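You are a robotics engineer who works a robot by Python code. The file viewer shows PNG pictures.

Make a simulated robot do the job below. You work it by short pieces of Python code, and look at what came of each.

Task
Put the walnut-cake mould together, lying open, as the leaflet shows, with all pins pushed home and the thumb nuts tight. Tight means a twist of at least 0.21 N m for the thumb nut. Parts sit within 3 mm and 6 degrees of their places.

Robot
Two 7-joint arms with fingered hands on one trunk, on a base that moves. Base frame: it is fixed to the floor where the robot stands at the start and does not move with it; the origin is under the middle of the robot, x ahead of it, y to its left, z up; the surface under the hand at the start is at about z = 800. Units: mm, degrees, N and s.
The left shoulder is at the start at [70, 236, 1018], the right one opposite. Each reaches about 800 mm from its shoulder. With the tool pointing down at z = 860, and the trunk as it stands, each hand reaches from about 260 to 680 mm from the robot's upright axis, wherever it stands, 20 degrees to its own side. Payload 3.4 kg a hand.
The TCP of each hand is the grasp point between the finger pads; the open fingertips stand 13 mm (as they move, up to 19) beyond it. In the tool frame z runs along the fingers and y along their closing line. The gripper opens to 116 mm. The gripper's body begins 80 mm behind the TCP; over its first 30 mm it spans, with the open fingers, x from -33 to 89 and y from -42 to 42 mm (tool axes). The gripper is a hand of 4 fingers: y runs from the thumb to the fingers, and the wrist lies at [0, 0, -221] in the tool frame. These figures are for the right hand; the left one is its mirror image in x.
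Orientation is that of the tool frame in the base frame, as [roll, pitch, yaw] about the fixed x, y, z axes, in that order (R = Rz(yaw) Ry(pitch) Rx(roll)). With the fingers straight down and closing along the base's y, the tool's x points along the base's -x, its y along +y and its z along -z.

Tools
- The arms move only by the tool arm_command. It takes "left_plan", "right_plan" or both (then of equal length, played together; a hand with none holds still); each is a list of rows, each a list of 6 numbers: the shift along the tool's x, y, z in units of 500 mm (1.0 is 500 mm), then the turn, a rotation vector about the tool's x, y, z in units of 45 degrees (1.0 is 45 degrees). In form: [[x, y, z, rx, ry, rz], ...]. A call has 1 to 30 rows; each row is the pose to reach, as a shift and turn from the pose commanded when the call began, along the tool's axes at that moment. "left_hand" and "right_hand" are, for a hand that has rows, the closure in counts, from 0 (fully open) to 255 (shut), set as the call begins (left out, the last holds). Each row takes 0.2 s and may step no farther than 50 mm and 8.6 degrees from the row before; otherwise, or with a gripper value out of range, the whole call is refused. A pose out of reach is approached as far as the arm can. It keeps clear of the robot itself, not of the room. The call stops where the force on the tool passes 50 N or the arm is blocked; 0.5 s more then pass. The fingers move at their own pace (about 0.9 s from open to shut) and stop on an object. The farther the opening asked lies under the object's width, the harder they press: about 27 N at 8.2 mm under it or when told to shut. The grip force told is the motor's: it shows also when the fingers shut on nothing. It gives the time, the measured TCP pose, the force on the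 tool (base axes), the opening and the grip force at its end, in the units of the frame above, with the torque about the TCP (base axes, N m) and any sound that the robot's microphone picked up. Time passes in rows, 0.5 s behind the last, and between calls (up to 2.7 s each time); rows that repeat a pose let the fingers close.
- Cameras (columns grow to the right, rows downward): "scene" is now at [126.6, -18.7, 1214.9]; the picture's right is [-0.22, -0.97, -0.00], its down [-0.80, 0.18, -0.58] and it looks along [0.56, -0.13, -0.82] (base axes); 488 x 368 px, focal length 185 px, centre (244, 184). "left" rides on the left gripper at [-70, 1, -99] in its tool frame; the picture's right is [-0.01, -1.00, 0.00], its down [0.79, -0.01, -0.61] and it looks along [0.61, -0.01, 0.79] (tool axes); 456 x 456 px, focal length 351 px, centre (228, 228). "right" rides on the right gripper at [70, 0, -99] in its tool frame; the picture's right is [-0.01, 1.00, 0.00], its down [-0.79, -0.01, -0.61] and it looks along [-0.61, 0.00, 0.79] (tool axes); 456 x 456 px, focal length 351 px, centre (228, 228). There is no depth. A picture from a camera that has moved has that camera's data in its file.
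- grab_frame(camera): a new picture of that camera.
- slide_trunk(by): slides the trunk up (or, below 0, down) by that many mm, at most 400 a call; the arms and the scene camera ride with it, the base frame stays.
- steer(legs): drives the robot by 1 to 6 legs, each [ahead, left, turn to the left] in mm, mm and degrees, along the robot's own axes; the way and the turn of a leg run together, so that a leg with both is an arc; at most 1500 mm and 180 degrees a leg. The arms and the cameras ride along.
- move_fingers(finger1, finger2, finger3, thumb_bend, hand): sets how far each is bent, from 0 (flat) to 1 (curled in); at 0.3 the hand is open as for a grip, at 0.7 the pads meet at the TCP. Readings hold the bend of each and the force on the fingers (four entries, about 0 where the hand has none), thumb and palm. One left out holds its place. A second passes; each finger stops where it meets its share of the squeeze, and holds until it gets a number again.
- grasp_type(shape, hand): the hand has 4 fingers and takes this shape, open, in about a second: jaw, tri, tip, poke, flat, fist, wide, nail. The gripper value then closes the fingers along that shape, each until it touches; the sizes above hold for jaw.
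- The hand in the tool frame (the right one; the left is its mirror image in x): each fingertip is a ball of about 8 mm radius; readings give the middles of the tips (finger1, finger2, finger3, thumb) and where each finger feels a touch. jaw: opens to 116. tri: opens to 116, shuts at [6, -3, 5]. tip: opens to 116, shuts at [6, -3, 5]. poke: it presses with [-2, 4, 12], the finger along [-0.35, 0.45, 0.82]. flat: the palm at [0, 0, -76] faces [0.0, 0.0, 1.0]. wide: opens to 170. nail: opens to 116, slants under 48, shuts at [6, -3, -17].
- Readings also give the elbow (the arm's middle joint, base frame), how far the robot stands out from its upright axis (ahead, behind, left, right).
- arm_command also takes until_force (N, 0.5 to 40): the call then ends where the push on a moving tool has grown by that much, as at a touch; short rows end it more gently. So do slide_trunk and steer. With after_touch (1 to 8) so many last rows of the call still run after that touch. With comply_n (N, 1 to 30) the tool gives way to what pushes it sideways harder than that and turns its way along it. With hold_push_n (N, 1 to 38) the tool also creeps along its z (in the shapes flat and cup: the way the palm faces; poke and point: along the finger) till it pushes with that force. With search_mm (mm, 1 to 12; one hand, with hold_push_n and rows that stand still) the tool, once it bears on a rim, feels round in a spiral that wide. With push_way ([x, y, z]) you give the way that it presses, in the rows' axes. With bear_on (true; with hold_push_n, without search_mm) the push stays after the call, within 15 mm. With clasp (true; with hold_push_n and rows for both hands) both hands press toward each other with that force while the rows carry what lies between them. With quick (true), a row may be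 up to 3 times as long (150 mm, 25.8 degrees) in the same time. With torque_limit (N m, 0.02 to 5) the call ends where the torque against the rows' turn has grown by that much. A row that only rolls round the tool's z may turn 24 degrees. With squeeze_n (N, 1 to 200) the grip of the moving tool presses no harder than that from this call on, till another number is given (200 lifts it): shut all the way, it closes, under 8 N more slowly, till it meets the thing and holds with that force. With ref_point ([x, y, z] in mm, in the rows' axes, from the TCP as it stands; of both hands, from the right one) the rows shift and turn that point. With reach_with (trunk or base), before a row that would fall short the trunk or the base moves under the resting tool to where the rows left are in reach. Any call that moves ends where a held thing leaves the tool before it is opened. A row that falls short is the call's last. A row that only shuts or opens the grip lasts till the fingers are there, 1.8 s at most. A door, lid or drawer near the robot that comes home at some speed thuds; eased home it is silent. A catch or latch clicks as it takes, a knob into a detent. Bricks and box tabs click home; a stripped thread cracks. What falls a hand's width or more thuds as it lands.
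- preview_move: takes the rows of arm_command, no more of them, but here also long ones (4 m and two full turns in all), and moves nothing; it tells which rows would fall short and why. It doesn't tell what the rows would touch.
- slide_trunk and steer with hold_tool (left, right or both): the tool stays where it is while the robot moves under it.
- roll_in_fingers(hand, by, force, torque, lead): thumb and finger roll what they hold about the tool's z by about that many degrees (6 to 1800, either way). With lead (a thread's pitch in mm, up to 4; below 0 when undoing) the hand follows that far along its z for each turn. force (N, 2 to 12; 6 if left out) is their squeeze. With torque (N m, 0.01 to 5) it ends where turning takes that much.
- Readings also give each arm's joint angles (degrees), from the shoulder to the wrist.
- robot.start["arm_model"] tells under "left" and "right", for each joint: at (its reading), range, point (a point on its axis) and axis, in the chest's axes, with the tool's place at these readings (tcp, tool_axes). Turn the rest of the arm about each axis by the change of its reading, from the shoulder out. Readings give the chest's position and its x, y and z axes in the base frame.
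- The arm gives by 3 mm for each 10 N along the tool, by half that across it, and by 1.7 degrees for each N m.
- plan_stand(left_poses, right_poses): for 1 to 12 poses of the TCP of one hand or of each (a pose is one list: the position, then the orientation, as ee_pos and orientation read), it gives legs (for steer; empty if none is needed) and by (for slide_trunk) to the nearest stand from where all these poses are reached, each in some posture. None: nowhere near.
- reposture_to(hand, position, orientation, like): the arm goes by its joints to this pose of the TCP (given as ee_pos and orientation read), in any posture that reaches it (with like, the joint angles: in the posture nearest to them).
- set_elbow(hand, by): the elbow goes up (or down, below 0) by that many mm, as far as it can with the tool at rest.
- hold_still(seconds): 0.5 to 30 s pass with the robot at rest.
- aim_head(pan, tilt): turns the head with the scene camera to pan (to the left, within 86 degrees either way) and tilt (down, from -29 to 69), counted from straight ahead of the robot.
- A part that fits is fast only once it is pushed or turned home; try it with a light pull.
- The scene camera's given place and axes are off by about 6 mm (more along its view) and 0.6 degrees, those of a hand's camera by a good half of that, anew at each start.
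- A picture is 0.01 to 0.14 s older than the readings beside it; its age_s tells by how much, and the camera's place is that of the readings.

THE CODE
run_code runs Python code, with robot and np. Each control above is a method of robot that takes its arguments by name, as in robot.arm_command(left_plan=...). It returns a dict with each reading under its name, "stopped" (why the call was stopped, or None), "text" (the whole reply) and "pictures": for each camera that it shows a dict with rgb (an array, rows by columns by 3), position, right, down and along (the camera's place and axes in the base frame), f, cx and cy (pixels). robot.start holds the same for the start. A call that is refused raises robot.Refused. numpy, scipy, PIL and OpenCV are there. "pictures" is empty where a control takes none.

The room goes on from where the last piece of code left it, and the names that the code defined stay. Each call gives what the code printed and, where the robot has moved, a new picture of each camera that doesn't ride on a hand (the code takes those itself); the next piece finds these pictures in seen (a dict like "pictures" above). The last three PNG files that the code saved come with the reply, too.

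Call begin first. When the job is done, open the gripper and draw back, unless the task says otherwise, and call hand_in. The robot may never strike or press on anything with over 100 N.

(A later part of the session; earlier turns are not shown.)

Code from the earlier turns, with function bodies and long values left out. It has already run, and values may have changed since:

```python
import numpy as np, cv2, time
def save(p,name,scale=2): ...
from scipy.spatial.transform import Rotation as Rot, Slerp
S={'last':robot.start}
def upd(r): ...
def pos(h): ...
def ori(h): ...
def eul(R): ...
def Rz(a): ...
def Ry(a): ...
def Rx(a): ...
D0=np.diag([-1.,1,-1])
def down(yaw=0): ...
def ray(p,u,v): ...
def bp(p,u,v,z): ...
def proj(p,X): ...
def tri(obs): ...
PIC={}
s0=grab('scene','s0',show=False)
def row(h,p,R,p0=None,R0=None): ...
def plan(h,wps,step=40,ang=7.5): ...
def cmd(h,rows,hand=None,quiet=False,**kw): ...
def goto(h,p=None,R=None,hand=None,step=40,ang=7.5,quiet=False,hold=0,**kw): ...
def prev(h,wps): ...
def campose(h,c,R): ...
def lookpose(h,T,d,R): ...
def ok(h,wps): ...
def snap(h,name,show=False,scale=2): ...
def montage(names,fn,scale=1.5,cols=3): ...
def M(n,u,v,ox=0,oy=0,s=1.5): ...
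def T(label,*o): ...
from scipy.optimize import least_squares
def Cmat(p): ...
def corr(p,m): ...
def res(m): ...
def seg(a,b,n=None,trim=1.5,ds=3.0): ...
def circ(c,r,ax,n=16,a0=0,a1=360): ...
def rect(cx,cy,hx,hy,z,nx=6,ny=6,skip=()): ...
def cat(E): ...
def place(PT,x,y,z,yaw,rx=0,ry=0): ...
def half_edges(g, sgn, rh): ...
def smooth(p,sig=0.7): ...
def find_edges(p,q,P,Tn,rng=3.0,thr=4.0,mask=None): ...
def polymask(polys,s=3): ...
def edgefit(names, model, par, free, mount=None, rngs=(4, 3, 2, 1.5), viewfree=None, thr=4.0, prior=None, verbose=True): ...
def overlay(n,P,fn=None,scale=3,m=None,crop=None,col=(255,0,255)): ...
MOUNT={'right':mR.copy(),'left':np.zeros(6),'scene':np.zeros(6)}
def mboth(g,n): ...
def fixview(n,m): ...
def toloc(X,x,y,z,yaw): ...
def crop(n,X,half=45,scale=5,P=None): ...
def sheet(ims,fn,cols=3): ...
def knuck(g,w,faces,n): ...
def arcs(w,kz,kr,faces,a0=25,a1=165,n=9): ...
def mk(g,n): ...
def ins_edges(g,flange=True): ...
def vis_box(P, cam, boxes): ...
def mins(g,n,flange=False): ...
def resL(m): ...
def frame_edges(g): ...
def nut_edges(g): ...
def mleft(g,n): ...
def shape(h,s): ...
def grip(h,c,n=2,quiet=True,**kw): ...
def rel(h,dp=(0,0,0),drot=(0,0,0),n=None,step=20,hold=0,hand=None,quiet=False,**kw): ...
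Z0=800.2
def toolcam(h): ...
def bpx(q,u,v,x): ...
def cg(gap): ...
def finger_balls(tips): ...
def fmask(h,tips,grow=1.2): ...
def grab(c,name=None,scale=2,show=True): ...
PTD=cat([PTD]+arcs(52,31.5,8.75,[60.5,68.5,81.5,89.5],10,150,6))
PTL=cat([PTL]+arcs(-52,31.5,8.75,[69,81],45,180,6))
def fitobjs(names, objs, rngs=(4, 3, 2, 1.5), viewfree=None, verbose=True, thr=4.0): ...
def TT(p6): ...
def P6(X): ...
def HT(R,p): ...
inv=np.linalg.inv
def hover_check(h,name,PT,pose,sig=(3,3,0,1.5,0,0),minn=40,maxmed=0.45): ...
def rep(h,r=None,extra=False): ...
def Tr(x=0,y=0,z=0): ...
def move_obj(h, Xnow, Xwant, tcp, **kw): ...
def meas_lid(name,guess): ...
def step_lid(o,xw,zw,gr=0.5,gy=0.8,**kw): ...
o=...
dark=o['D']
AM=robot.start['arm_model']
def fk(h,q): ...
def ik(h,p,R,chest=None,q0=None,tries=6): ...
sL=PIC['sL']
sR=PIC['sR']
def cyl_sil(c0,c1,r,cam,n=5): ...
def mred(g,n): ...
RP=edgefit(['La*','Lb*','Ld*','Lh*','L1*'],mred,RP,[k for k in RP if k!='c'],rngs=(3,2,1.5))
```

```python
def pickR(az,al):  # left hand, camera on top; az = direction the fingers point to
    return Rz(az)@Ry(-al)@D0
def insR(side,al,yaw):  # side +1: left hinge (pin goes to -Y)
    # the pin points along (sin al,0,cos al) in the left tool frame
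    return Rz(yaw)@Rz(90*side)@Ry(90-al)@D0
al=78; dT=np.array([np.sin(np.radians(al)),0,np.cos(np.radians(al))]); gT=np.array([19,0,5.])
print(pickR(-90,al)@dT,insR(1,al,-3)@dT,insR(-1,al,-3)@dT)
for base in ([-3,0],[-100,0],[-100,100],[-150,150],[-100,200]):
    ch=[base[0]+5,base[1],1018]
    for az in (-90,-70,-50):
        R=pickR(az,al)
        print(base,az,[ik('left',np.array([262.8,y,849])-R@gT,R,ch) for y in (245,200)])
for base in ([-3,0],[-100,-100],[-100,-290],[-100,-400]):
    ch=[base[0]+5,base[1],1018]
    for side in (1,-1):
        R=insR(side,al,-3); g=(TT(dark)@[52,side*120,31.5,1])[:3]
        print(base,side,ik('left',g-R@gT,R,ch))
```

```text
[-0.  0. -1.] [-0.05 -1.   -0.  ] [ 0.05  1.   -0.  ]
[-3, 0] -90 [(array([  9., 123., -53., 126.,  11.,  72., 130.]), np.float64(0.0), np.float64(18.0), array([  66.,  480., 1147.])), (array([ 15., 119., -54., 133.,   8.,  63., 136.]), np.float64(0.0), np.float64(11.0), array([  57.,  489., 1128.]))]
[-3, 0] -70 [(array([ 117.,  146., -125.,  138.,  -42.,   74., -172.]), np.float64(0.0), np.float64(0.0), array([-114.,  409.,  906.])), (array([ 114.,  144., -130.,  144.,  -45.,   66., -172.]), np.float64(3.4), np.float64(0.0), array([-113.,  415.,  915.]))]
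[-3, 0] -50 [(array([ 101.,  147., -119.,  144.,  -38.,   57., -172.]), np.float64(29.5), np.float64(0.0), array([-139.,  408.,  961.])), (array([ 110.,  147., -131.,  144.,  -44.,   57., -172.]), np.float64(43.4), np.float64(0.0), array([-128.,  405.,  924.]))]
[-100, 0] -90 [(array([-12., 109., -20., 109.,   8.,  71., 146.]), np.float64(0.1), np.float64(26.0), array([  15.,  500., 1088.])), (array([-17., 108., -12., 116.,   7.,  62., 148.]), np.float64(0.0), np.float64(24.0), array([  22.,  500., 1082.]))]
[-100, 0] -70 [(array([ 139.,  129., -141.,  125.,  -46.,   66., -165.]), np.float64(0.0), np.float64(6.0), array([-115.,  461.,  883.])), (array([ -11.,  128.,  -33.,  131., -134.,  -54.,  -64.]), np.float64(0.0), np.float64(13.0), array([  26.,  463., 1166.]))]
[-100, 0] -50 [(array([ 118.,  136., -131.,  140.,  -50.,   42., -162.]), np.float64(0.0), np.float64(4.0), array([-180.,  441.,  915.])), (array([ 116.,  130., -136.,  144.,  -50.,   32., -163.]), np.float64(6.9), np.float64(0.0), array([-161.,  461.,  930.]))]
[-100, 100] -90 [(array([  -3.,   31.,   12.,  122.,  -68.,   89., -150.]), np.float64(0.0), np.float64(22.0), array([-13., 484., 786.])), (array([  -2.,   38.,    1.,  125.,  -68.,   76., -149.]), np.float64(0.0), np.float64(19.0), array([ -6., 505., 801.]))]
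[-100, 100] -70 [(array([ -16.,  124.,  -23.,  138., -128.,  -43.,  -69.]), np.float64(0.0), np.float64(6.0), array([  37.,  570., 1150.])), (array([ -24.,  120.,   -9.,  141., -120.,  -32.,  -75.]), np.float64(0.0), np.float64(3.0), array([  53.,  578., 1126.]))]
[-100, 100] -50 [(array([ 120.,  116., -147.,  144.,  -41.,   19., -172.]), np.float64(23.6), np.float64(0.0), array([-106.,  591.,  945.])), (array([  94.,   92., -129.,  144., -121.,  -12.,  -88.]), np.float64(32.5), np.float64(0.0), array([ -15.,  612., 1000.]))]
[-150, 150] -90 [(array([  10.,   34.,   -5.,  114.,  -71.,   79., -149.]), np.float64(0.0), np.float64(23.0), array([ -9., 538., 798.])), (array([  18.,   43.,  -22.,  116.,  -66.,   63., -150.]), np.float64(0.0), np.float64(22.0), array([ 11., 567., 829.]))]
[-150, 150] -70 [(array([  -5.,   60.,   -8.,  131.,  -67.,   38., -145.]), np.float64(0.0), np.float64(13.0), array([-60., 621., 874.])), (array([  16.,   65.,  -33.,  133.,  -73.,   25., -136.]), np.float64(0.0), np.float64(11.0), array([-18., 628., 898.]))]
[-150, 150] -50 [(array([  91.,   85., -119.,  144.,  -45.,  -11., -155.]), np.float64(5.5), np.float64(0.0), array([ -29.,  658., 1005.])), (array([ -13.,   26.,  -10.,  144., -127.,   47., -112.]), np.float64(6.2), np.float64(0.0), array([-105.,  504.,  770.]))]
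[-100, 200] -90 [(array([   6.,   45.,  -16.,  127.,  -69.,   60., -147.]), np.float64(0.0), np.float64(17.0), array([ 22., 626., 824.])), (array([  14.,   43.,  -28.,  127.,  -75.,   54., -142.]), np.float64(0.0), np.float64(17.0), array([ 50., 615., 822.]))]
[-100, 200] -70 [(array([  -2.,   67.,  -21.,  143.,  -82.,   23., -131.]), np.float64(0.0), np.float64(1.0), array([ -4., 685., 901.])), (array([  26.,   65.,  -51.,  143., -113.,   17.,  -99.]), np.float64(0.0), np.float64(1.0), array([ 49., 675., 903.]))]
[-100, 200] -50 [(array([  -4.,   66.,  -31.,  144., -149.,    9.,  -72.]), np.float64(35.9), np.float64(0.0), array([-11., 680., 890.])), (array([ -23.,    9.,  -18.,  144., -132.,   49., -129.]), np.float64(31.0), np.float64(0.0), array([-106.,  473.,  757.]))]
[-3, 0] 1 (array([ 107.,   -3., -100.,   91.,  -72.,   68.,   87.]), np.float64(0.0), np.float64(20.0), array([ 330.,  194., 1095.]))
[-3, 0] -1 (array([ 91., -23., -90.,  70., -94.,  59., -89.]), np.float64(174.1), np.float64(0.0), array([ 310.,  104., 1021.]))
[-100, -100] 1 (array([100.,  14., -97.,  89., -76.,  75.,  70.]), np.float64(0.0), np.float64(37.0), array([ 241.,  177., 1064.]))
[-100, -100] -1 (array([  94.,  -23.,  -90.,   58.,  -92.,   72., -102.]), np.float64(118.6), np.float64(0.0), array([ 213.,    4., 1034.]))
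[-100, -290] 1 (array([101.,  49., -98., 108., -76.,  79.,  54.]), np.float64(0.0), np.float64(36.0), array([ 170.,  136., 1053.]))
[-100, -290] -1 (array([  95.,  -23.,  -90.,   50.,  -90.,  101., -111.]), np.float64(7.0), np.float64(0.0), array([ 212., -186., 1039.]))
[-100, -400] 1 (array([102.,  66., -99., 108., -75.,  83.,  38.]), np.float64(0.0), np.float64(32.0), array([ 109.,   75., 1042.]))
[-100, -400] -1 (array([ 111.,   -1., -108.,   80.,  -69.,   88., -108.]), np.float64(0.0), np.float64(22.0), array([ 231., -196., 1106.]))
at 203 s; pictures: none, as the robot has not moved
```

```python
al=66; SX={'left':1,'right':-1}
def dT_(h): return np.array([SX[h]*np.sin(np.radians(al)),0,np.cos(np.radians(al))])
def gT_(h): return np.array([SX[h]*19,0,5.])
def pickR(h,az): return Rz(az)@Ry(-al)@(D0 if h=='left' else down(180))
def insR(h,yaw): return Rz(yaw)@Rz(90*SX[h])@Ry(90-al)@(D0 if h=='left' else down(180))
for h in SX: print(pickR(h,0)@dT_(h),insR(h,-3)@dT_(h))
def show(t): return '%s err %.1f margin %d elbow %s'%(t[0].astype(int).tolist(),t[1],t[2],t[3].astype(int).tolist())
qL=[135,45,-115,120,-100,80,0]; qR=[-30,120,45,115,-90,70,-40]
for base in ([-250,100],[-300,100],[-300,200],[-300,330],[-350,330]):
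    ch=[base[0]+5,base[1],1018]
    for az in (-40,-20):
        R=pickR('left',az); print(base,'L',az,show(ik('left',np.array([262.8,245,849])-R@gT_('left'),R,ch,qL)))
for base in ([-300,200],[-300,330],[-350,330],[-300,430],[-350,430]):
    ch=[base[0]+5,base[1],1018]
    for az in (-15,0):
        R=pickR('right',az); print(base,'R',az,show(ik('right',np.array([262.8,200,849])-R@gT_('right'),R,ch,qR)))
for base in ([-50,-290],[-100,-290],[-150,-290]):
    ch=[base[0]+5,base[1],1018]
    for h in SX:
        R=insR(h,-3); g=(TT(dark)@[52,SX[h]*120,31.5,1])[:3]
        print(base,h,show(ik(h,g-R@gT_(h),R,ch,qL if h=='left' else qR)))
```

```text
[-0.  0. -1.] [-0.05 -1.   -0.  ]
[-0.  0. -1.] [ 0.05  1.   -0.  ]
[-250, 100] L -40 [53, 76, -63, 130, -130, 25, -60] err 0.0 margin 14 elbow [-96, 597, 973]
[-250, 100] L -20 [25, 58, -36, 138, -161, 58, -41] err 0.0 margin 3 elbow [-87, 559, 882]
[-300, 100] L -40 [70, 69, -79, 119, -122, 22, -66] err 0.0 margin 25 elbow [-109, 583, 981]
[-300, 100] L -20 [40, 56, -48, 127, -157, 53, -40] err 0.0 margin 7 elbow [-103, 553, 901]
[-300, 200] L -40 [52, 47, -59, 118, -141, 42, -58] err 0.0 margin 23 elbow [-58, 622, 904]
[-300, 200] L -20 [120, 30, -133, 122, 16, -51, -154] err 0.0 margin 14 elbow [-3, 555, 1127]
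[-300, 330] L -40 [71, 26, -81, 106, -156, 47, -33] err 0.0 margin 8 elbow [19, 663, 940]
[-300, 330] L -20 [119, 2, -127, 104, 31, -55, -149] err 0.0 margin 20 elbow [20, 554, 1137]
[-350, 330] L -40 [73, 23, -81, 93, -149, 39, -40] err 0.0 margin 15 elbow [-23, 647, 948]
[-350, 330] L -20 [108, 6, -120, 93, -151, 51, 17] err 0.0 margin 13 elbow [-12, 573, 1091]
[-300, 200] R -15 [-66, 147, 63, 123, -146, 66, 23] err 88.3 margin 0 elbow [0, -162, 1106]
[-300, 200] R 0 [-66, 147, 60, 122, -152, 59, 20] err 60.0 margin 0 elbow [0, -163, 1105]
[-300, 330] R -15 [-66, 147, 56, 123, -148, 81, 28] err 13.9 margin 0 elbow [0, -34, 1103]
[-300, 330] R 0 [-60, 144, 48, 126, -157, 68, 27] err 0.0 margin 3 elbow [-15, -48, 1118]
[-350, 330] R -15 [-66, 147, 55, 114, -148, 71, 24] err 23.4 margin 0 elbow [-50, -34, 1103]
[-350, 330] R 0 [-64, 146, 50, 114, -156, 61, 23] err 0.0 margin 1 elbow [-54, -38, 1109]
[-300, 430] R -15 [-53, 138, 38, 127, -154, 72, 32] err 0.0 margin 9 elbow [-42, 27, 1131]
[-300, 430] R 0 [-64, 117, 50, 130, -164, 58, 9] err 2.4 margin 0 elbow [-92, -39, 1066]
[-350, 430] R -15 [-58, 141, 41, 116, -152, 66, 28] err 0.0 margin 6 elbow [-76, 39, 1121]
[-350, 430] R 0 [-53, 132, 35, 118, -164, 49, 24] err 0.0 margin 0 elbow [-107, 4, 1119]
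[-50, -290] left [92, 63, -89, 121, -74, 72, 53] err 0.0 margin 23 elbow [171, 179, 1022]
[-50, -290] right [-38, 126, 35, 127, -55, 48, 49] err 0.0 margin 17 elbow [148, -737, 1141]
[-100, -290] left [92, 56, -91, 109, -72, 73, 47] err 0.0 margin 35 elbow [148, 160, 1025]
[-100, -290] right [-45, 131, 39, 115, -50, 49, 42] err 0.0 margin 16 elbow [127, -717, 1140]
[-150, -290] left [93, 49, -92, 95, -70, 74, 40] err 0.0 margin 41 elbow [124, 135, 1028]
[-150, -290] right [-53, 137, 44, 102, -45, 52, 35] err 0.0 margin 10 elbow [105, -696, 1132]
at 203 s; pictures: none, as the robot has not moved
```

```python
for n,u,v in [('La',228,530),('La',215,640),('Lb',915-684,505),('Lc',178,1212-684),('Lc',545,1217-684),('Le',480,537),('Le',510,537),('Rd',445,1218-684),('Ra',195,445),('Ra',100,505),('Lf',1275-684,420),('Ld',1235-684,1092-684),('Ld',1052-684,1240-684)]:
    print(n,u,v,bp(PIC[n+'*'],u/1.5,v/1.5,0).round(0))
goto('right',[400,-380,1000],down(150),quiet=True)
goto('left',[400,100,1000],down(20),quiet=True)
goto('left',[400,330,1050],Ry(25)@down(0))
p=snap('left','back',show=True)
upd(robot.aim_head(pan=86,tilt=40)); p=grab('scene','sL2',2)
upd(robot.aim_head(pan=-86,tilt=40)); p=grab('scene','sR2',2)
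upd(robot.aim_head(pan=0,tilt=50))
```

```text
La 228 530 [-1146.   556.     0.]
La 215 640 [-1997.   719.     0.]
Lb 231 505 [-1022.   543.     0.]
Lc 178 528 [-1168.   552.     0.]
Lc 545 533 [-1166.  -686.     0.]
Le 480 537 [-1175.  -642.     0.]
Le 510 537 [-1173.  -746.     0.]
Rd 445 534 [-1171.  -655.     0.]
Ra 195 445 [-705. -702.    0.]
Ra 100 505 [-1161.  -651.     0.]
Lf 591 420 [-660.  553.   -0.]
Ld 551 408 [-614.  570.    0.]
Ld 368 556 [-582. 1448.    0.]
left t 209.9 pos [400.8, 307.9, 1048.5] ori [179.6, -22.9, -178.6] F [-0.3, 0.1, 0.0] M [-0.01, 0.03, 0.0] gap 169.5 gf 0.0 ff [0.1, 0.0, 0.0, 0.0, 0.0, 0.0] 
   > left hand out of reach, approached as far as the arm can: row 6 (row 6: joint 3, 6 at its end (1 is at the shoulder); short by 20.0 mm and 3.0 degrees)
at 218 s; pictures: scene, back.png, sL2.png, sR2.png
```

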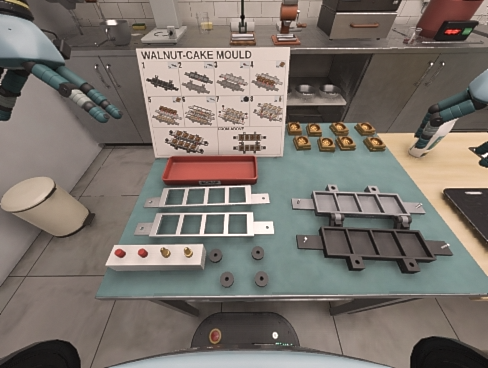

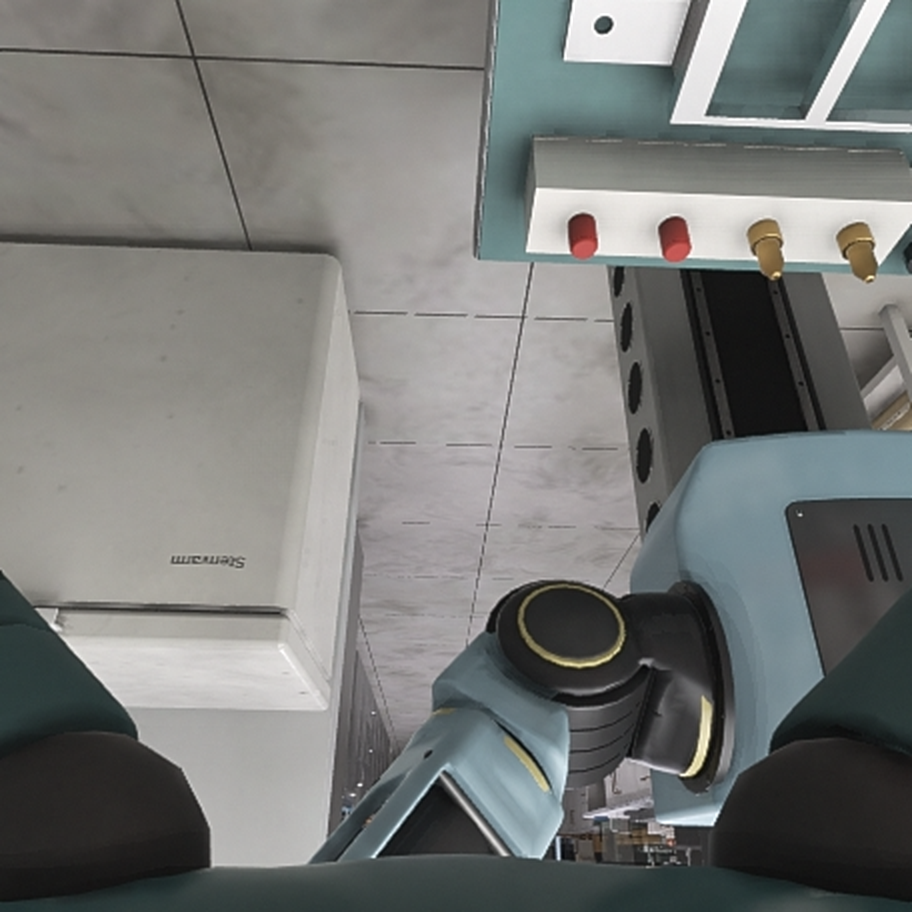

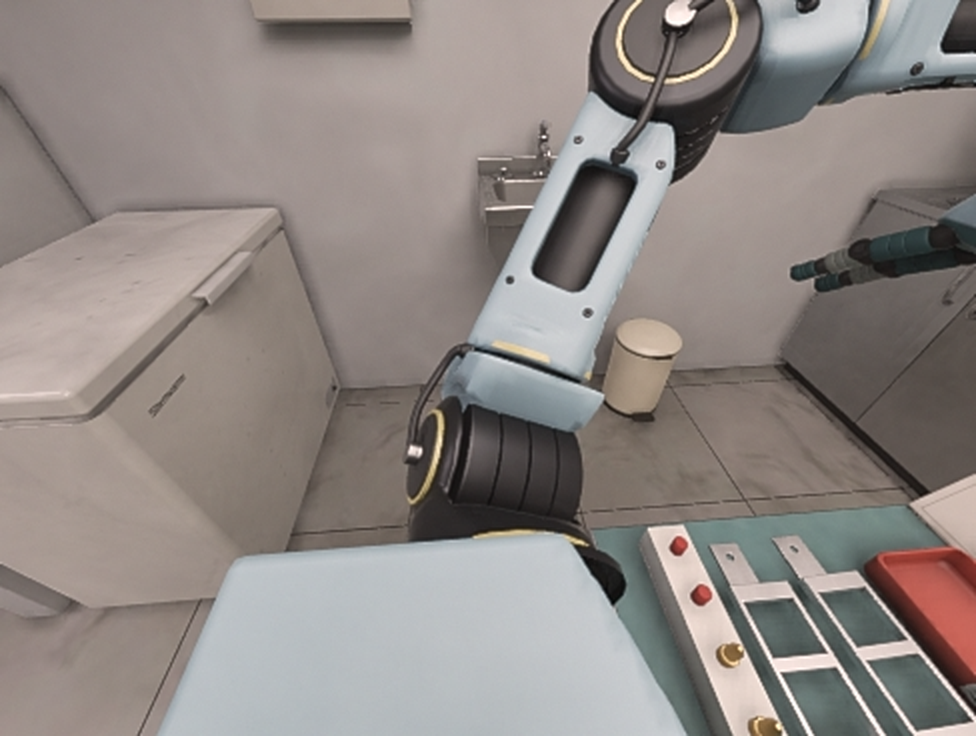

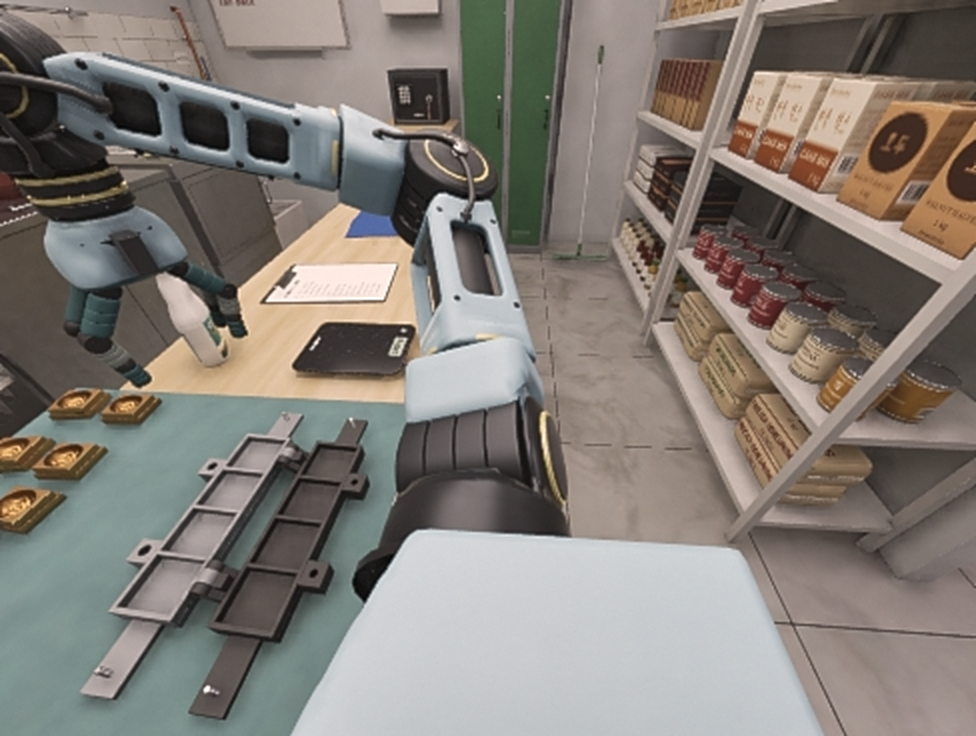

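```python
goto('left',[430,230,1000],Ry(-15)@down(-15),quiet=True)
def drive_to(x,y,**kw):
    bx,by,hd=S['last']['robot x, y, heading']; d=Rz(-hd)@[x-bx,y-by,0]
    r=upd(robot.steer(legs=[[float(d[0]),float(d[1]),float(-hd)]],**kw)); print('base',r['robot x, y, heading'],'stands',r['stands out'],r['stopped']); 
    known=set(robot.start.keys())|{'left_mean force','right_mean force','left_touch','right_touch'}
    for line in r['text'].split('\n'):
        if line.split(':')[0] not in known and 'joints allow' not in line: print('   >',line)
    return r
drive_to(-290,90)
rep('left',extra=True); rep('right',extra=True)
R=pickR('left',-40); tp=np.array([262.8,245.2,849])-R@gT_('left')
print(tp, ok('left',[(tp+[0,0,130],R),(tp+[0,0,50],R),(tp,R)]))
```

```text
base [-287.5, 96.9, -0.4] stands [491.0, 263.0, 526.0, 555.0] None
left t 221.8 pos [143.2, 321.4, 1000.2] ori [176.0, 14.5, 164.4] F [0.0, -0.1, 0.1] M [0.02, 0.01, -0.03] gap 169.5 gf 0.1 ff [0.0, 0.1, 0.0, 0.1, 0.0, 0.0] 
  joints [148.3, 57.5, -118.9, 115.1, -66.5, 89.1, -53.2] tips [[-19.0, 94.0, -13.0], [19.3, 94.3, -13.0], [18.7, -94.4, -13.0], [-19.1, -94.5, -13.6]] touch None elbow [-111.9, 547.5, 1154.2]
right t 221.8 pos [108.1, -289.5, 1001.9] ori [-179.9, 0.0, -30.7] F [0.4, 0.2, 0.5] M [0.0, -0.01, -0.02] gap 77.5 gf 0.0 ff [0.0, 0.0, 0.1, 0.0, 0.0, 0.0] 
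  joints [-19.6, 111.0, 44.2, 101.2, -64.9, 107.2, -33.1] tips [[19.0, 47.2, 5.2], [-19.2, 47.0, 4.5], [-19.1, -47.3, 5.3], [18.8, -46.9, 5.3]] touch None elbow [-158.3, -390.7, 1121.3]
[265.22 243.17 868.39] every row is in reach
at 222 s; pictures: scene
```

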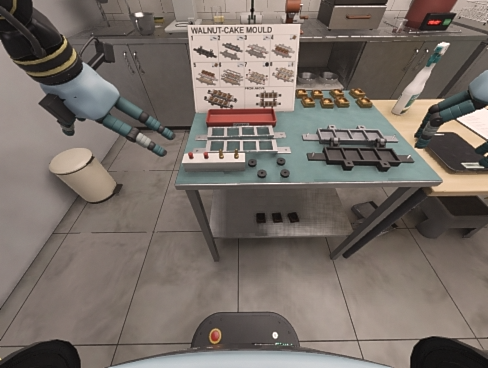

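```python
shape('left','jaw')
goto('left',tp+[0,0,130],R,hand=cg(34),quiet=True)
goto('left',tp+R@[0,0,-35]+[0,0,25],R); rep('left',extra=True)
p=snap('left','p1')
blk=np.array([262.8,177.7,Z0,0.09,0,0])
PTB=cat(rect(0,0,20.15,92.6,38.5,10,40))
def mblock(pins):
    def f(g,n):
        q=corr(PIC[n],MOUNT[PIC[n]['cam']]); cam=q['position']; X=TT([g['x'],g['y'],g['z'],g['a'],0,0])
        E=[place(PTB,g['x'],g['y'],g['z'],g['a'])]
        for u in pins:
            x,y,z=(X@[0,u,0,1])[:3]
            E+=cyl_sil([x,y,z+41],[x,y,z+54],6.85,cam,8)
            a=np.degrees(np.arctan2(cam[1]-y,cam[0]-x))
            E.append(circ([x,y,z+56.2],6.2,'z',6,a+130,a+250)); E.append(circ([x,y,z+38.7],6.85,'z',6,a-50,a+70))
        return cat(E)
    return f
def loc_block(name,b,pins,rngs=(10,6,3,1.5)):
    f=mblock(pins)
    g=edgefit([name],f,dict(x=b[0],y=b[1],z=b[2],a=b[3]),['x','y','z','a'],rngs=rngs,prior={'x':(b[0],4),'y':(b[1],4),'z':(Z0,0.6),'a':(b[3],1)})
    return np.array([g['x'],g['y'],g['z'],g['a'],0,0]),f(g,name)[0]
b1,P=loc_block('p1',blk,[67.5,22.5]); overlay('p1',P,'o1.png',3)
```

```text
left t 226.2 pos [237.8, 263.2, 906.6] ori [179.7, 65.9, 139.8] F [0.1, 0.3, 0.2] M [0.03, 0.03, 0.06] gap 33.2 gf 0.1 ff [0.0, 0.0, 0.0, 0.0, 0.0, 0.0] 
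left t 226.2 pos [237.8, 263.2, 906.6] ori [179.7, 65.9, 139.8] F [0.1, 0.3, 0.2] M [0.03, 0.03, 0.06] gap 33.2 gf 0.1 ff [0.0, 0.0, 0.0, 0.0, 0.0, 0.0] 
   > left joints allow a turn about the tool's z of: [110.0, -240.0]
  joints [119.6, 80.2, -125.2, 128.3, -111.9, 17.6, -66.2] tips [[-19.3, 25.3, 4.9], [18.8, 25.0, 3.8], [19.2, -25.1, 5.5], [-19.6, -25.1, 4.1]] touch None elbow [-145.3, 595.8, 1039.4]
fit: n 112 med 0.07 rms 0.17 {'x': 262.8, 'y': 176.75, 'z': 800.71, 'a': 0.01}
at 227 s; pictures: scene, o1.png
```

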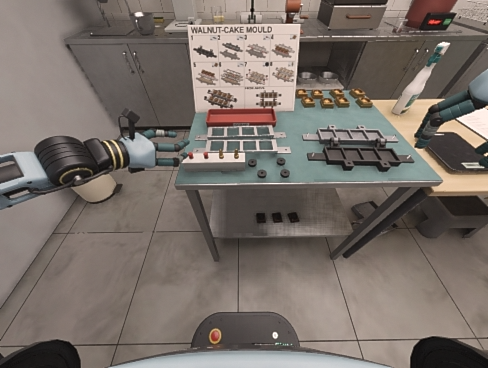

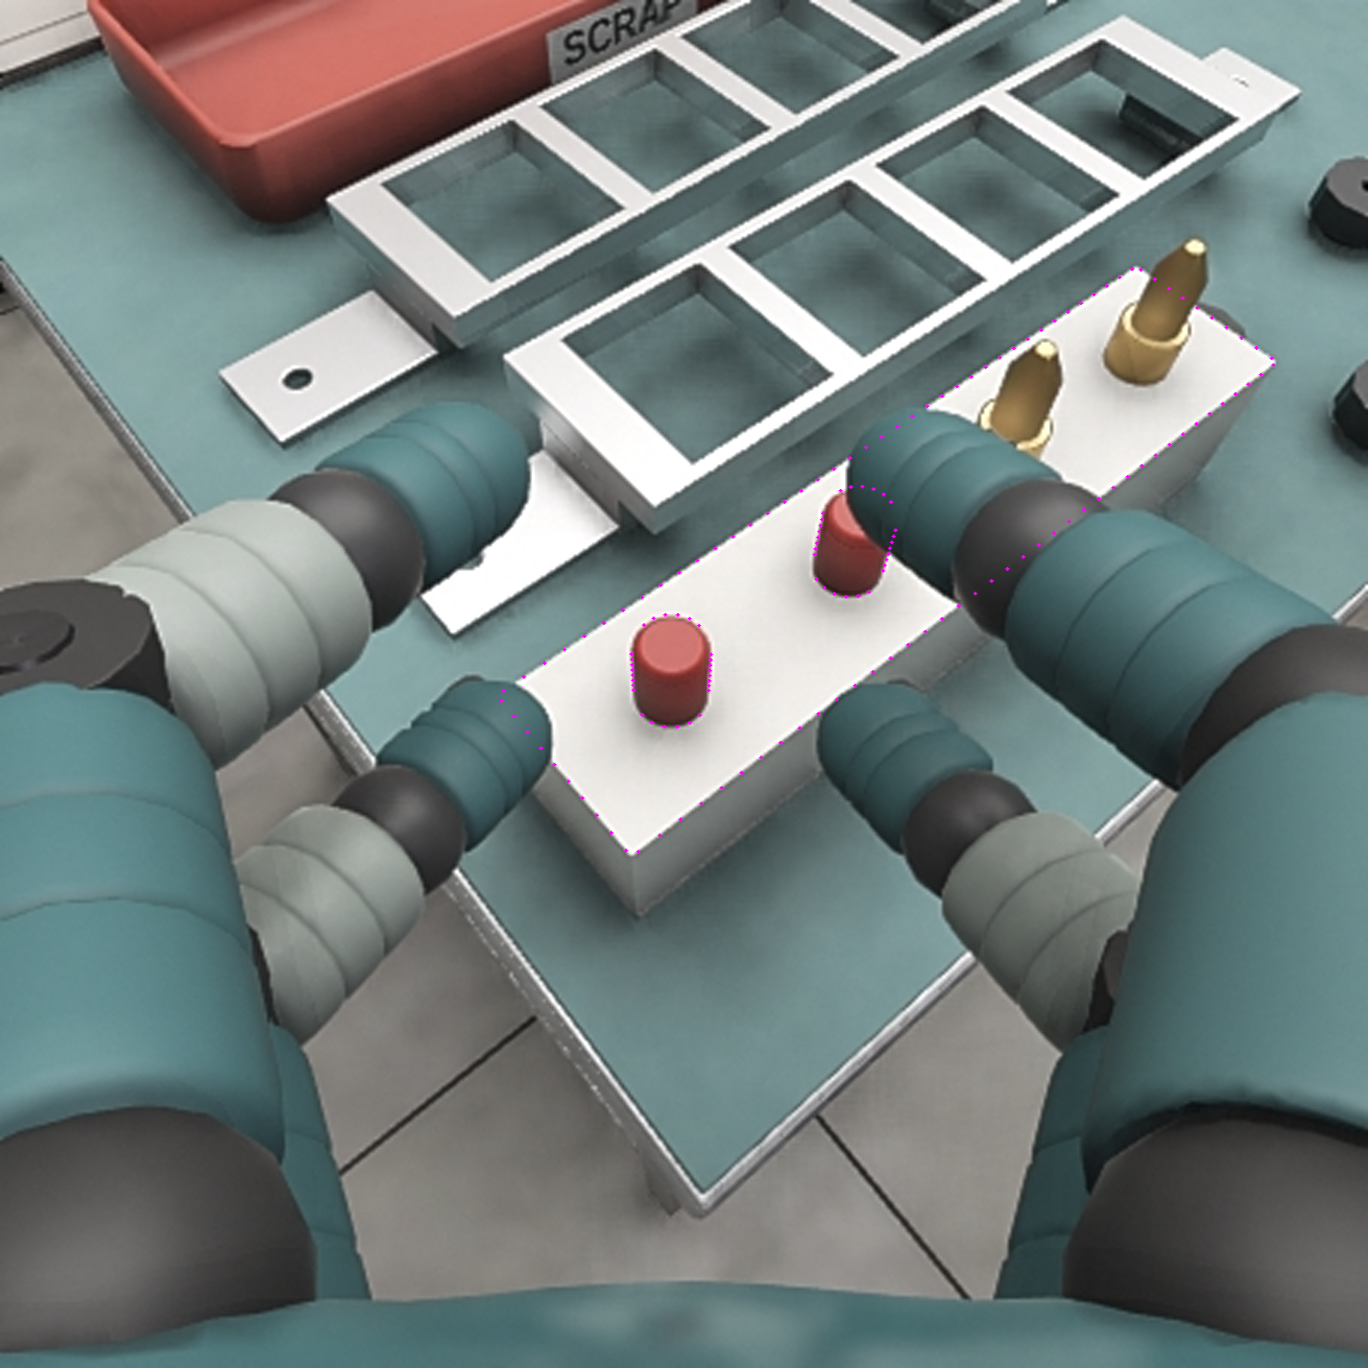

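```python
def gT_(h): return np.array([SX[h]*19,0,4.6])
def pin_in_tool(name,b,u,zz):
    p=PIC[name]; return p['R'].T@((TT(b)@[0,u,zz,1])[:3]-p['tcp'])
def approach_red(u,pins,name):
    p=PIC[name]; b,P=loc_block(name,blk,pins)
    e=pin_in_tool(name,b,u,49)-gT_('left')
    rel('left',p['R']@e+[0,0,4],step=8,until_force=3,quiet=True)
    for k in range(4):
        p=snap('left','p2'); b,P=loc_block('p2',b,pins,rngs=(5,3,1.5))
        e=p['R']@(pin_in_tool('p2',b,u,49)-gT_('left')); print('err (base axes)',e)
        if np.abs(e).max()<0.6: break
        rel('left',e*0.85,step=2,until_force=3,quiet=True)
    overlay('p2',P,'o1.png',3); return e
e=approach_red(67.5,[67.5,22.5],'p1'); rep('left',extra=True)
```

```text
fit: n 112 med 0.07 rms 0.17 {'x': 262.8, 'y': 176.75, 'z': 800.71, 'a': 0.01}
fit: n 96 med 0.09 rms 0.16 {'x': 263.8, 'y': 177.38, 'z': 800.85, 'a': 0.01}
err (base axes) [ 0.36 -0.1  -3.8 ]
fit: n 93 med 0.08 rms 0.19 {'x': 263.64, 'y': 176.66, 'z': 800.47, 'a': 0.06}
err (base axes) [ 0.28 -0.95 -0.89]
fit: n 95 med 0.09 rms 0.18 {'x': 264.34, 'y': 176.33, 'z': 800.75, 'a': 0.06}
err (base axes) [-0.65  0.32 -0.3 ]
fit: n 93 med 0.08 rms 0.22 {'x': 263.88, 'y': 176.1, 'z': 802.02, 'a': 0.01}
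err (base axes) [ 0.42 -0.56  0.24]
left t 233.5 pos [265.3, 241.9, 869.8] ori [-179.3, 66.2, 140.7] F [0.07, 0.02, 0.04] M [0.02, -0.02, 0.01] gap 33.2 gf 0.2 ff [0.1, 0.1, 0.1, 0.0, 0.0, 0.0] 
  joints [103.8, 71.8, -116.5, 121.6, -134.1, 13.6, -45.9] tips [[-19.3, 25.3, 4.9], [18.8, 25.0, 3.8], [19.2, -25.1, 5.5], [-19.6, -25.1, 4.1]] touch None elbow [-103.0, 578.5, 1034.0]
at 233 s; pictures: scene, o1.png
```

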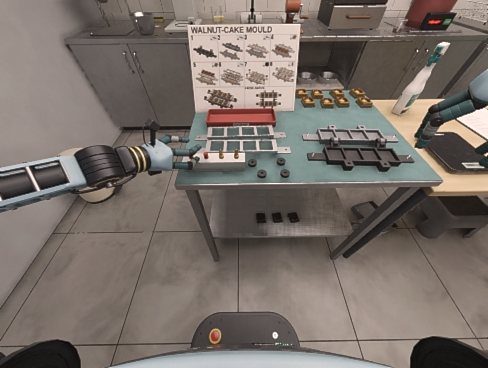

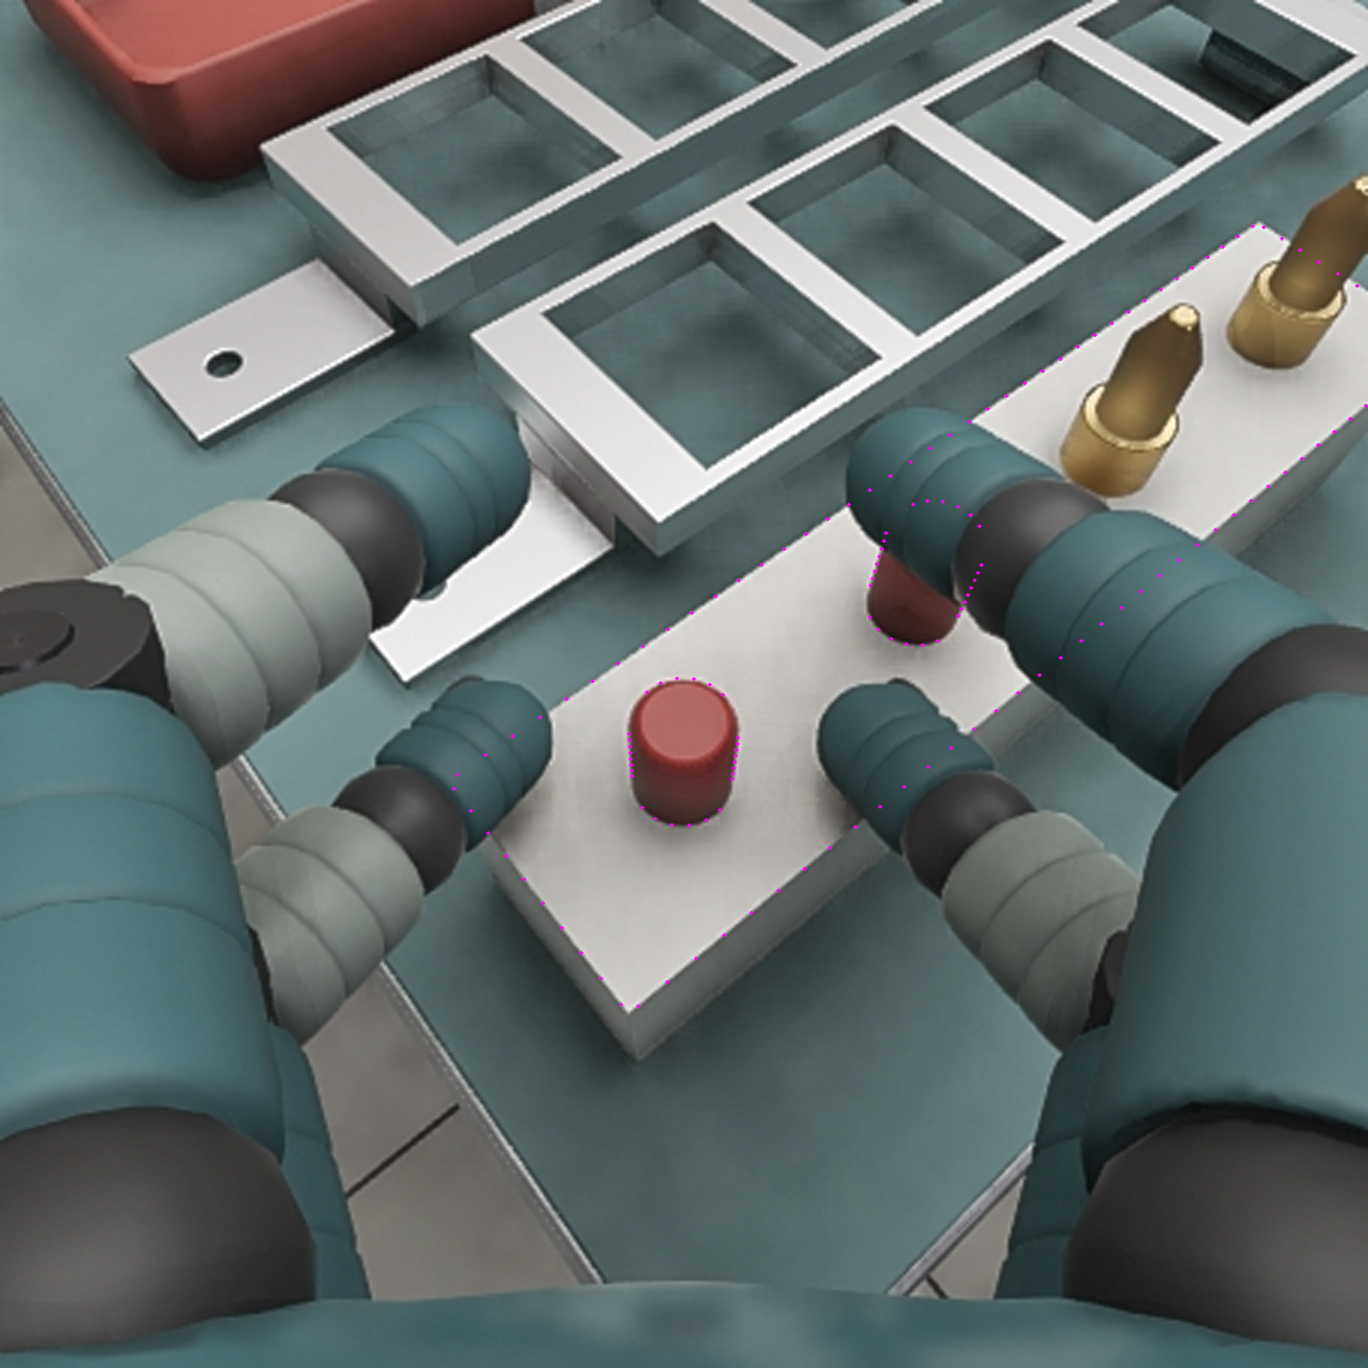

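```python
grip('left',255,6,quiet=False,squeeze_n=14); rep('left',extra=True)
p=snap('left','p3')
rel('left',[0,0,8],n=4,hold=2)
p=snap('left','p4')
montage(['p3','p4'],'m1.png',2,2)
```

```text
left t 235.8 pos [265.7, 241.8, 869.8] ori [-179.5, 66.4, 140.7] F [0.37, 0.05, 0.03] M [0.0, -0.02, 0.02] gap 1.4 gf 14.2 ff [0.1, 13.1, 12.8, 0.0, 0.0, 0.1] 
left t 235.8 pos [265.7, 241.8, 869.8] ori [-179.5, 66.4, 140.7] F [0.37, 0.05, 0.03] M [0.0, -0.02, 0.02] gap 1.4 gf 14.2 ff [0.1, 13.1, 12.8, 0.0, 0.0, 0.1] 
   > left joints allow a turn about the tool's z of: [160.0, -300.0]
  joints [103.7, 71.8, -116.4, 121.6, -134.2, 13.5, -45.9] tips [[-18.6, 5.9, 4.1], [18.9, 10.9, 5.1], [18.6, -11.9, 4.9], [-18.8, -5.1, 2.6]] touch [None, [19.3, 6.3, 3.7], [19.6, -7.5, 4.5], None] elbow [-102.6, 581.9, 1033.4]
left t 237.7 pos [266.4, 242.6, 876.7] ori [-179.2, 66.4, 140.7] F [0.5, -0.06, -0.27] M [0.0, 0.01, -0.01] gap 1.4 gf 13.9 ff [0.0, 13.0, 13.3, 0.0, 0.0, 0.0]
at 238 s; pictures: scene, m1.png
```

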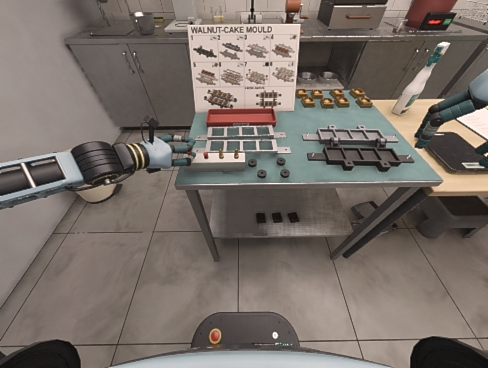

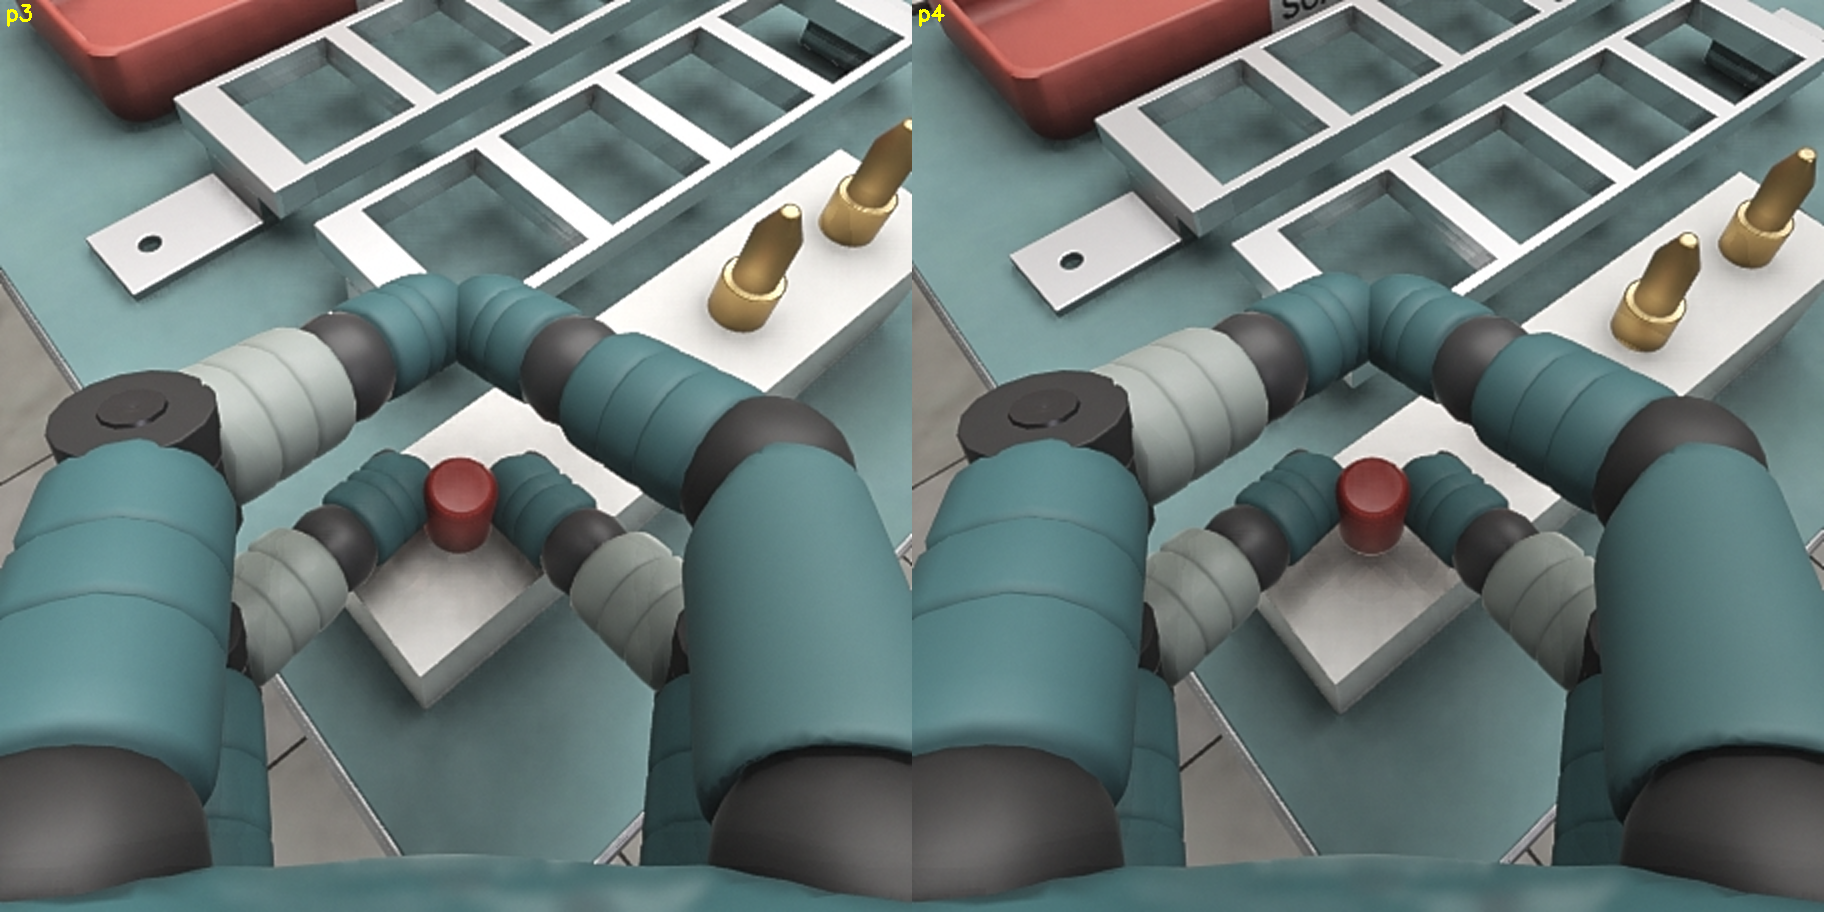

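```python
rel('left',[0,0,40],n=14,hold=1)
p=snap('left','p5')
rel('left',[0,0,60],step=20,quiet=True)
RI=insR('left',dark[3])
print(ok('left',[([220,200,990],Rz(-30)@Ry(-20)@D0),([200,120,980],down(45)),([170,100,960],RI)]))
print(ok('right',[([140,-60,950],down(90))]))
save(PIC['p5'],'o1.png',2)
```

```text
left t 241.5 pos [267.0, 242.0, 917.1] ori [-179.4, 66.2, 140.8] F [0.4, 0.6, -0.1] M [0.0, 0.0, 0.03] gap 1.4 gf 13.3 ff [0.1, 13.0, 13.3, 0.1, 0.0, 0.0] 
every row is in reach
every row is in reach
at 243 s; pictures: scene, o1.png
```

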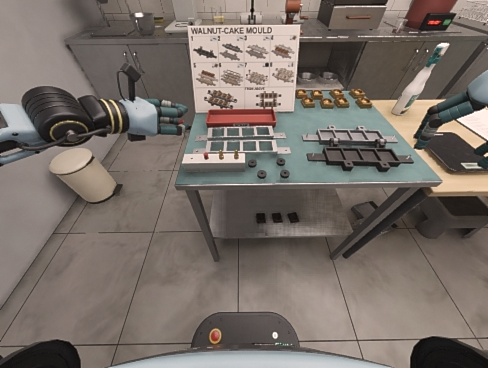

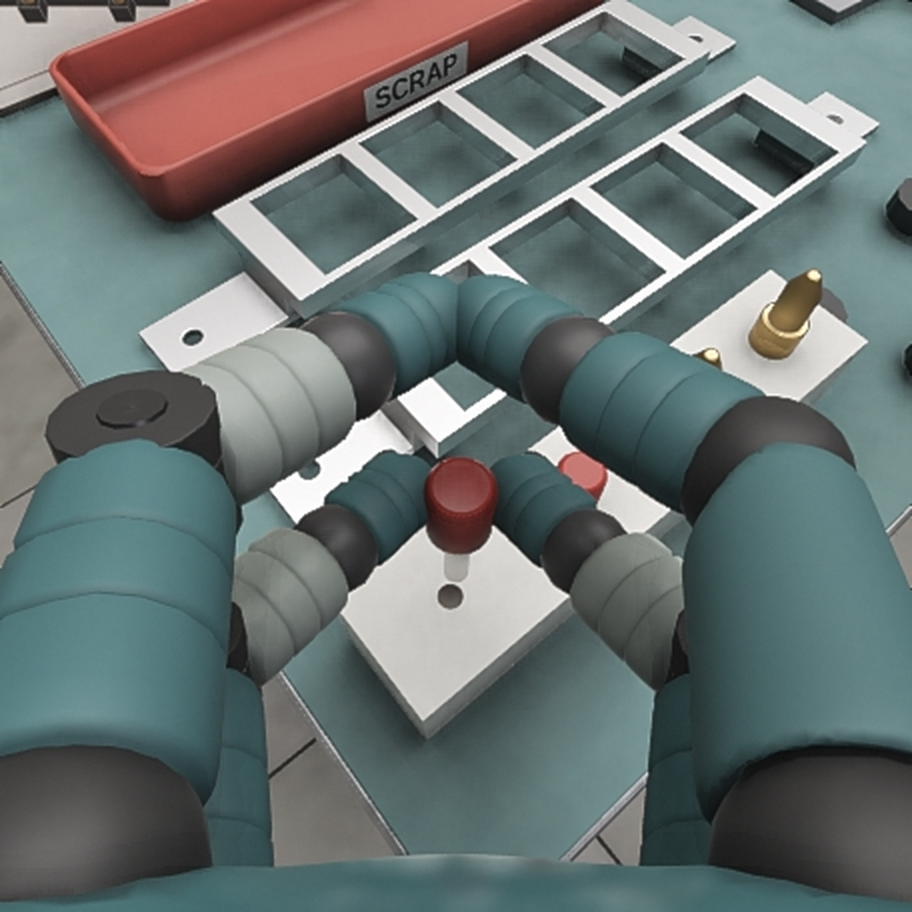

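```python
goto('left',[220,200,990],Rz(-30)@Ry(-20)@D0,quiet=True,ang=5)
goto('left',[200,200,980],down(45),quiet=True,ang=6)
goto('left',[160,220,960],RI,ang=6); rep('left',extra=True)
goto('right',[130,-150,1000],down(150),quiet=True)
drive_to(-100,-250)
rep('left',extra=True); rep('right',extra=True)
p=snap('left','p6',show=True)
```

```text
left t 251.3 pos [160.6, 220.4, 958.4] ori [-179.9, -24.2, -92.8] F [0.4, 0.7, -0.3] M [-0.02, -0.01, -0.02] gap 1.4 gf 13.9 ff [0.0, 13.0, 13.0, 0.1, 0.0, 0.0] 
left t 251.3 pos [160.6, 220.4, 958.4] ori [-179.9, -24.2, -92.8] F [0.4, 0.7, -0.3] M [-0.02, -0.01, -0.02] gap 1.4 gf 13.9 ff [0.0, 13.0, 13.0, 0.1, 0.0, 0.0] 
   > left joints allow a turn about the tool's z of: [220.0, -140.0]
  joints [138.6, 47.1, -124.7, 103.1, -40.6, 71.3, 39.4] tips [[-18.6, 5.9, 4.1], [18.9, 10.9, 5.1], [18.6, -11.9, 4.9], [-18.8, -5.1, 2.6]] touch [None, [19.0, 5.4, 3.7], [18.5, -7.3, 5.1], None] elbow [-67.0, 511.9, 1161.5]
base [-96.2, -251.0, 0.2] stands [506.0, 263.0, 496.0, 505.0] None
left t 266.8 pos [348.4, -119.5, 958.0] ori [179.9, -24.2, -92.3] F [-0.2, -1.2, -0.4] M [0.03, 0.02, 0.02] gap 1.4 gf 13.9 ff [0.0, 12.9, 12.9, 0.1, 0.1, 0.0] 
  joints [138.6, 47.1, -124.7, 103.1, -40.6, 71.3, 39.4] tips [[-18.6, 5.9, 4.1], [18.9, 10.9, 5.1], [18.6, -11.9, 4.9], [-18.8, -5.1, 2.6]] touch [None, [19.3, 5.9, 4.5], [19.3, -6.9, 3.0], None] elbow [120.2, 169.6, 1160.7]
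right t 266.8 pos [322.0, -490.3, 998.4] ori [-179.9, 0.1, -29.6] F [0.1, 0.3, -0.1] M [0.0, -0.02, -0.01] gap 77.5 gf 0.1 ff [0.0, 0.0, 0.1, 0.0, 0.0, 0.0] 
  joints [-28.0, 131.1, 50.6, 104.1, -51.9, 93.8, -17.5] tips [[19.0, 47.2, 5.2], [-19.2, 47.0, 4.5], [-19.1, -47.3, 5.3], [18.8, -46.9, 5.3]] touch None elbow [82.5, -677.6, 1183.4]
at 267 s; pictures: scene, p6.png
```

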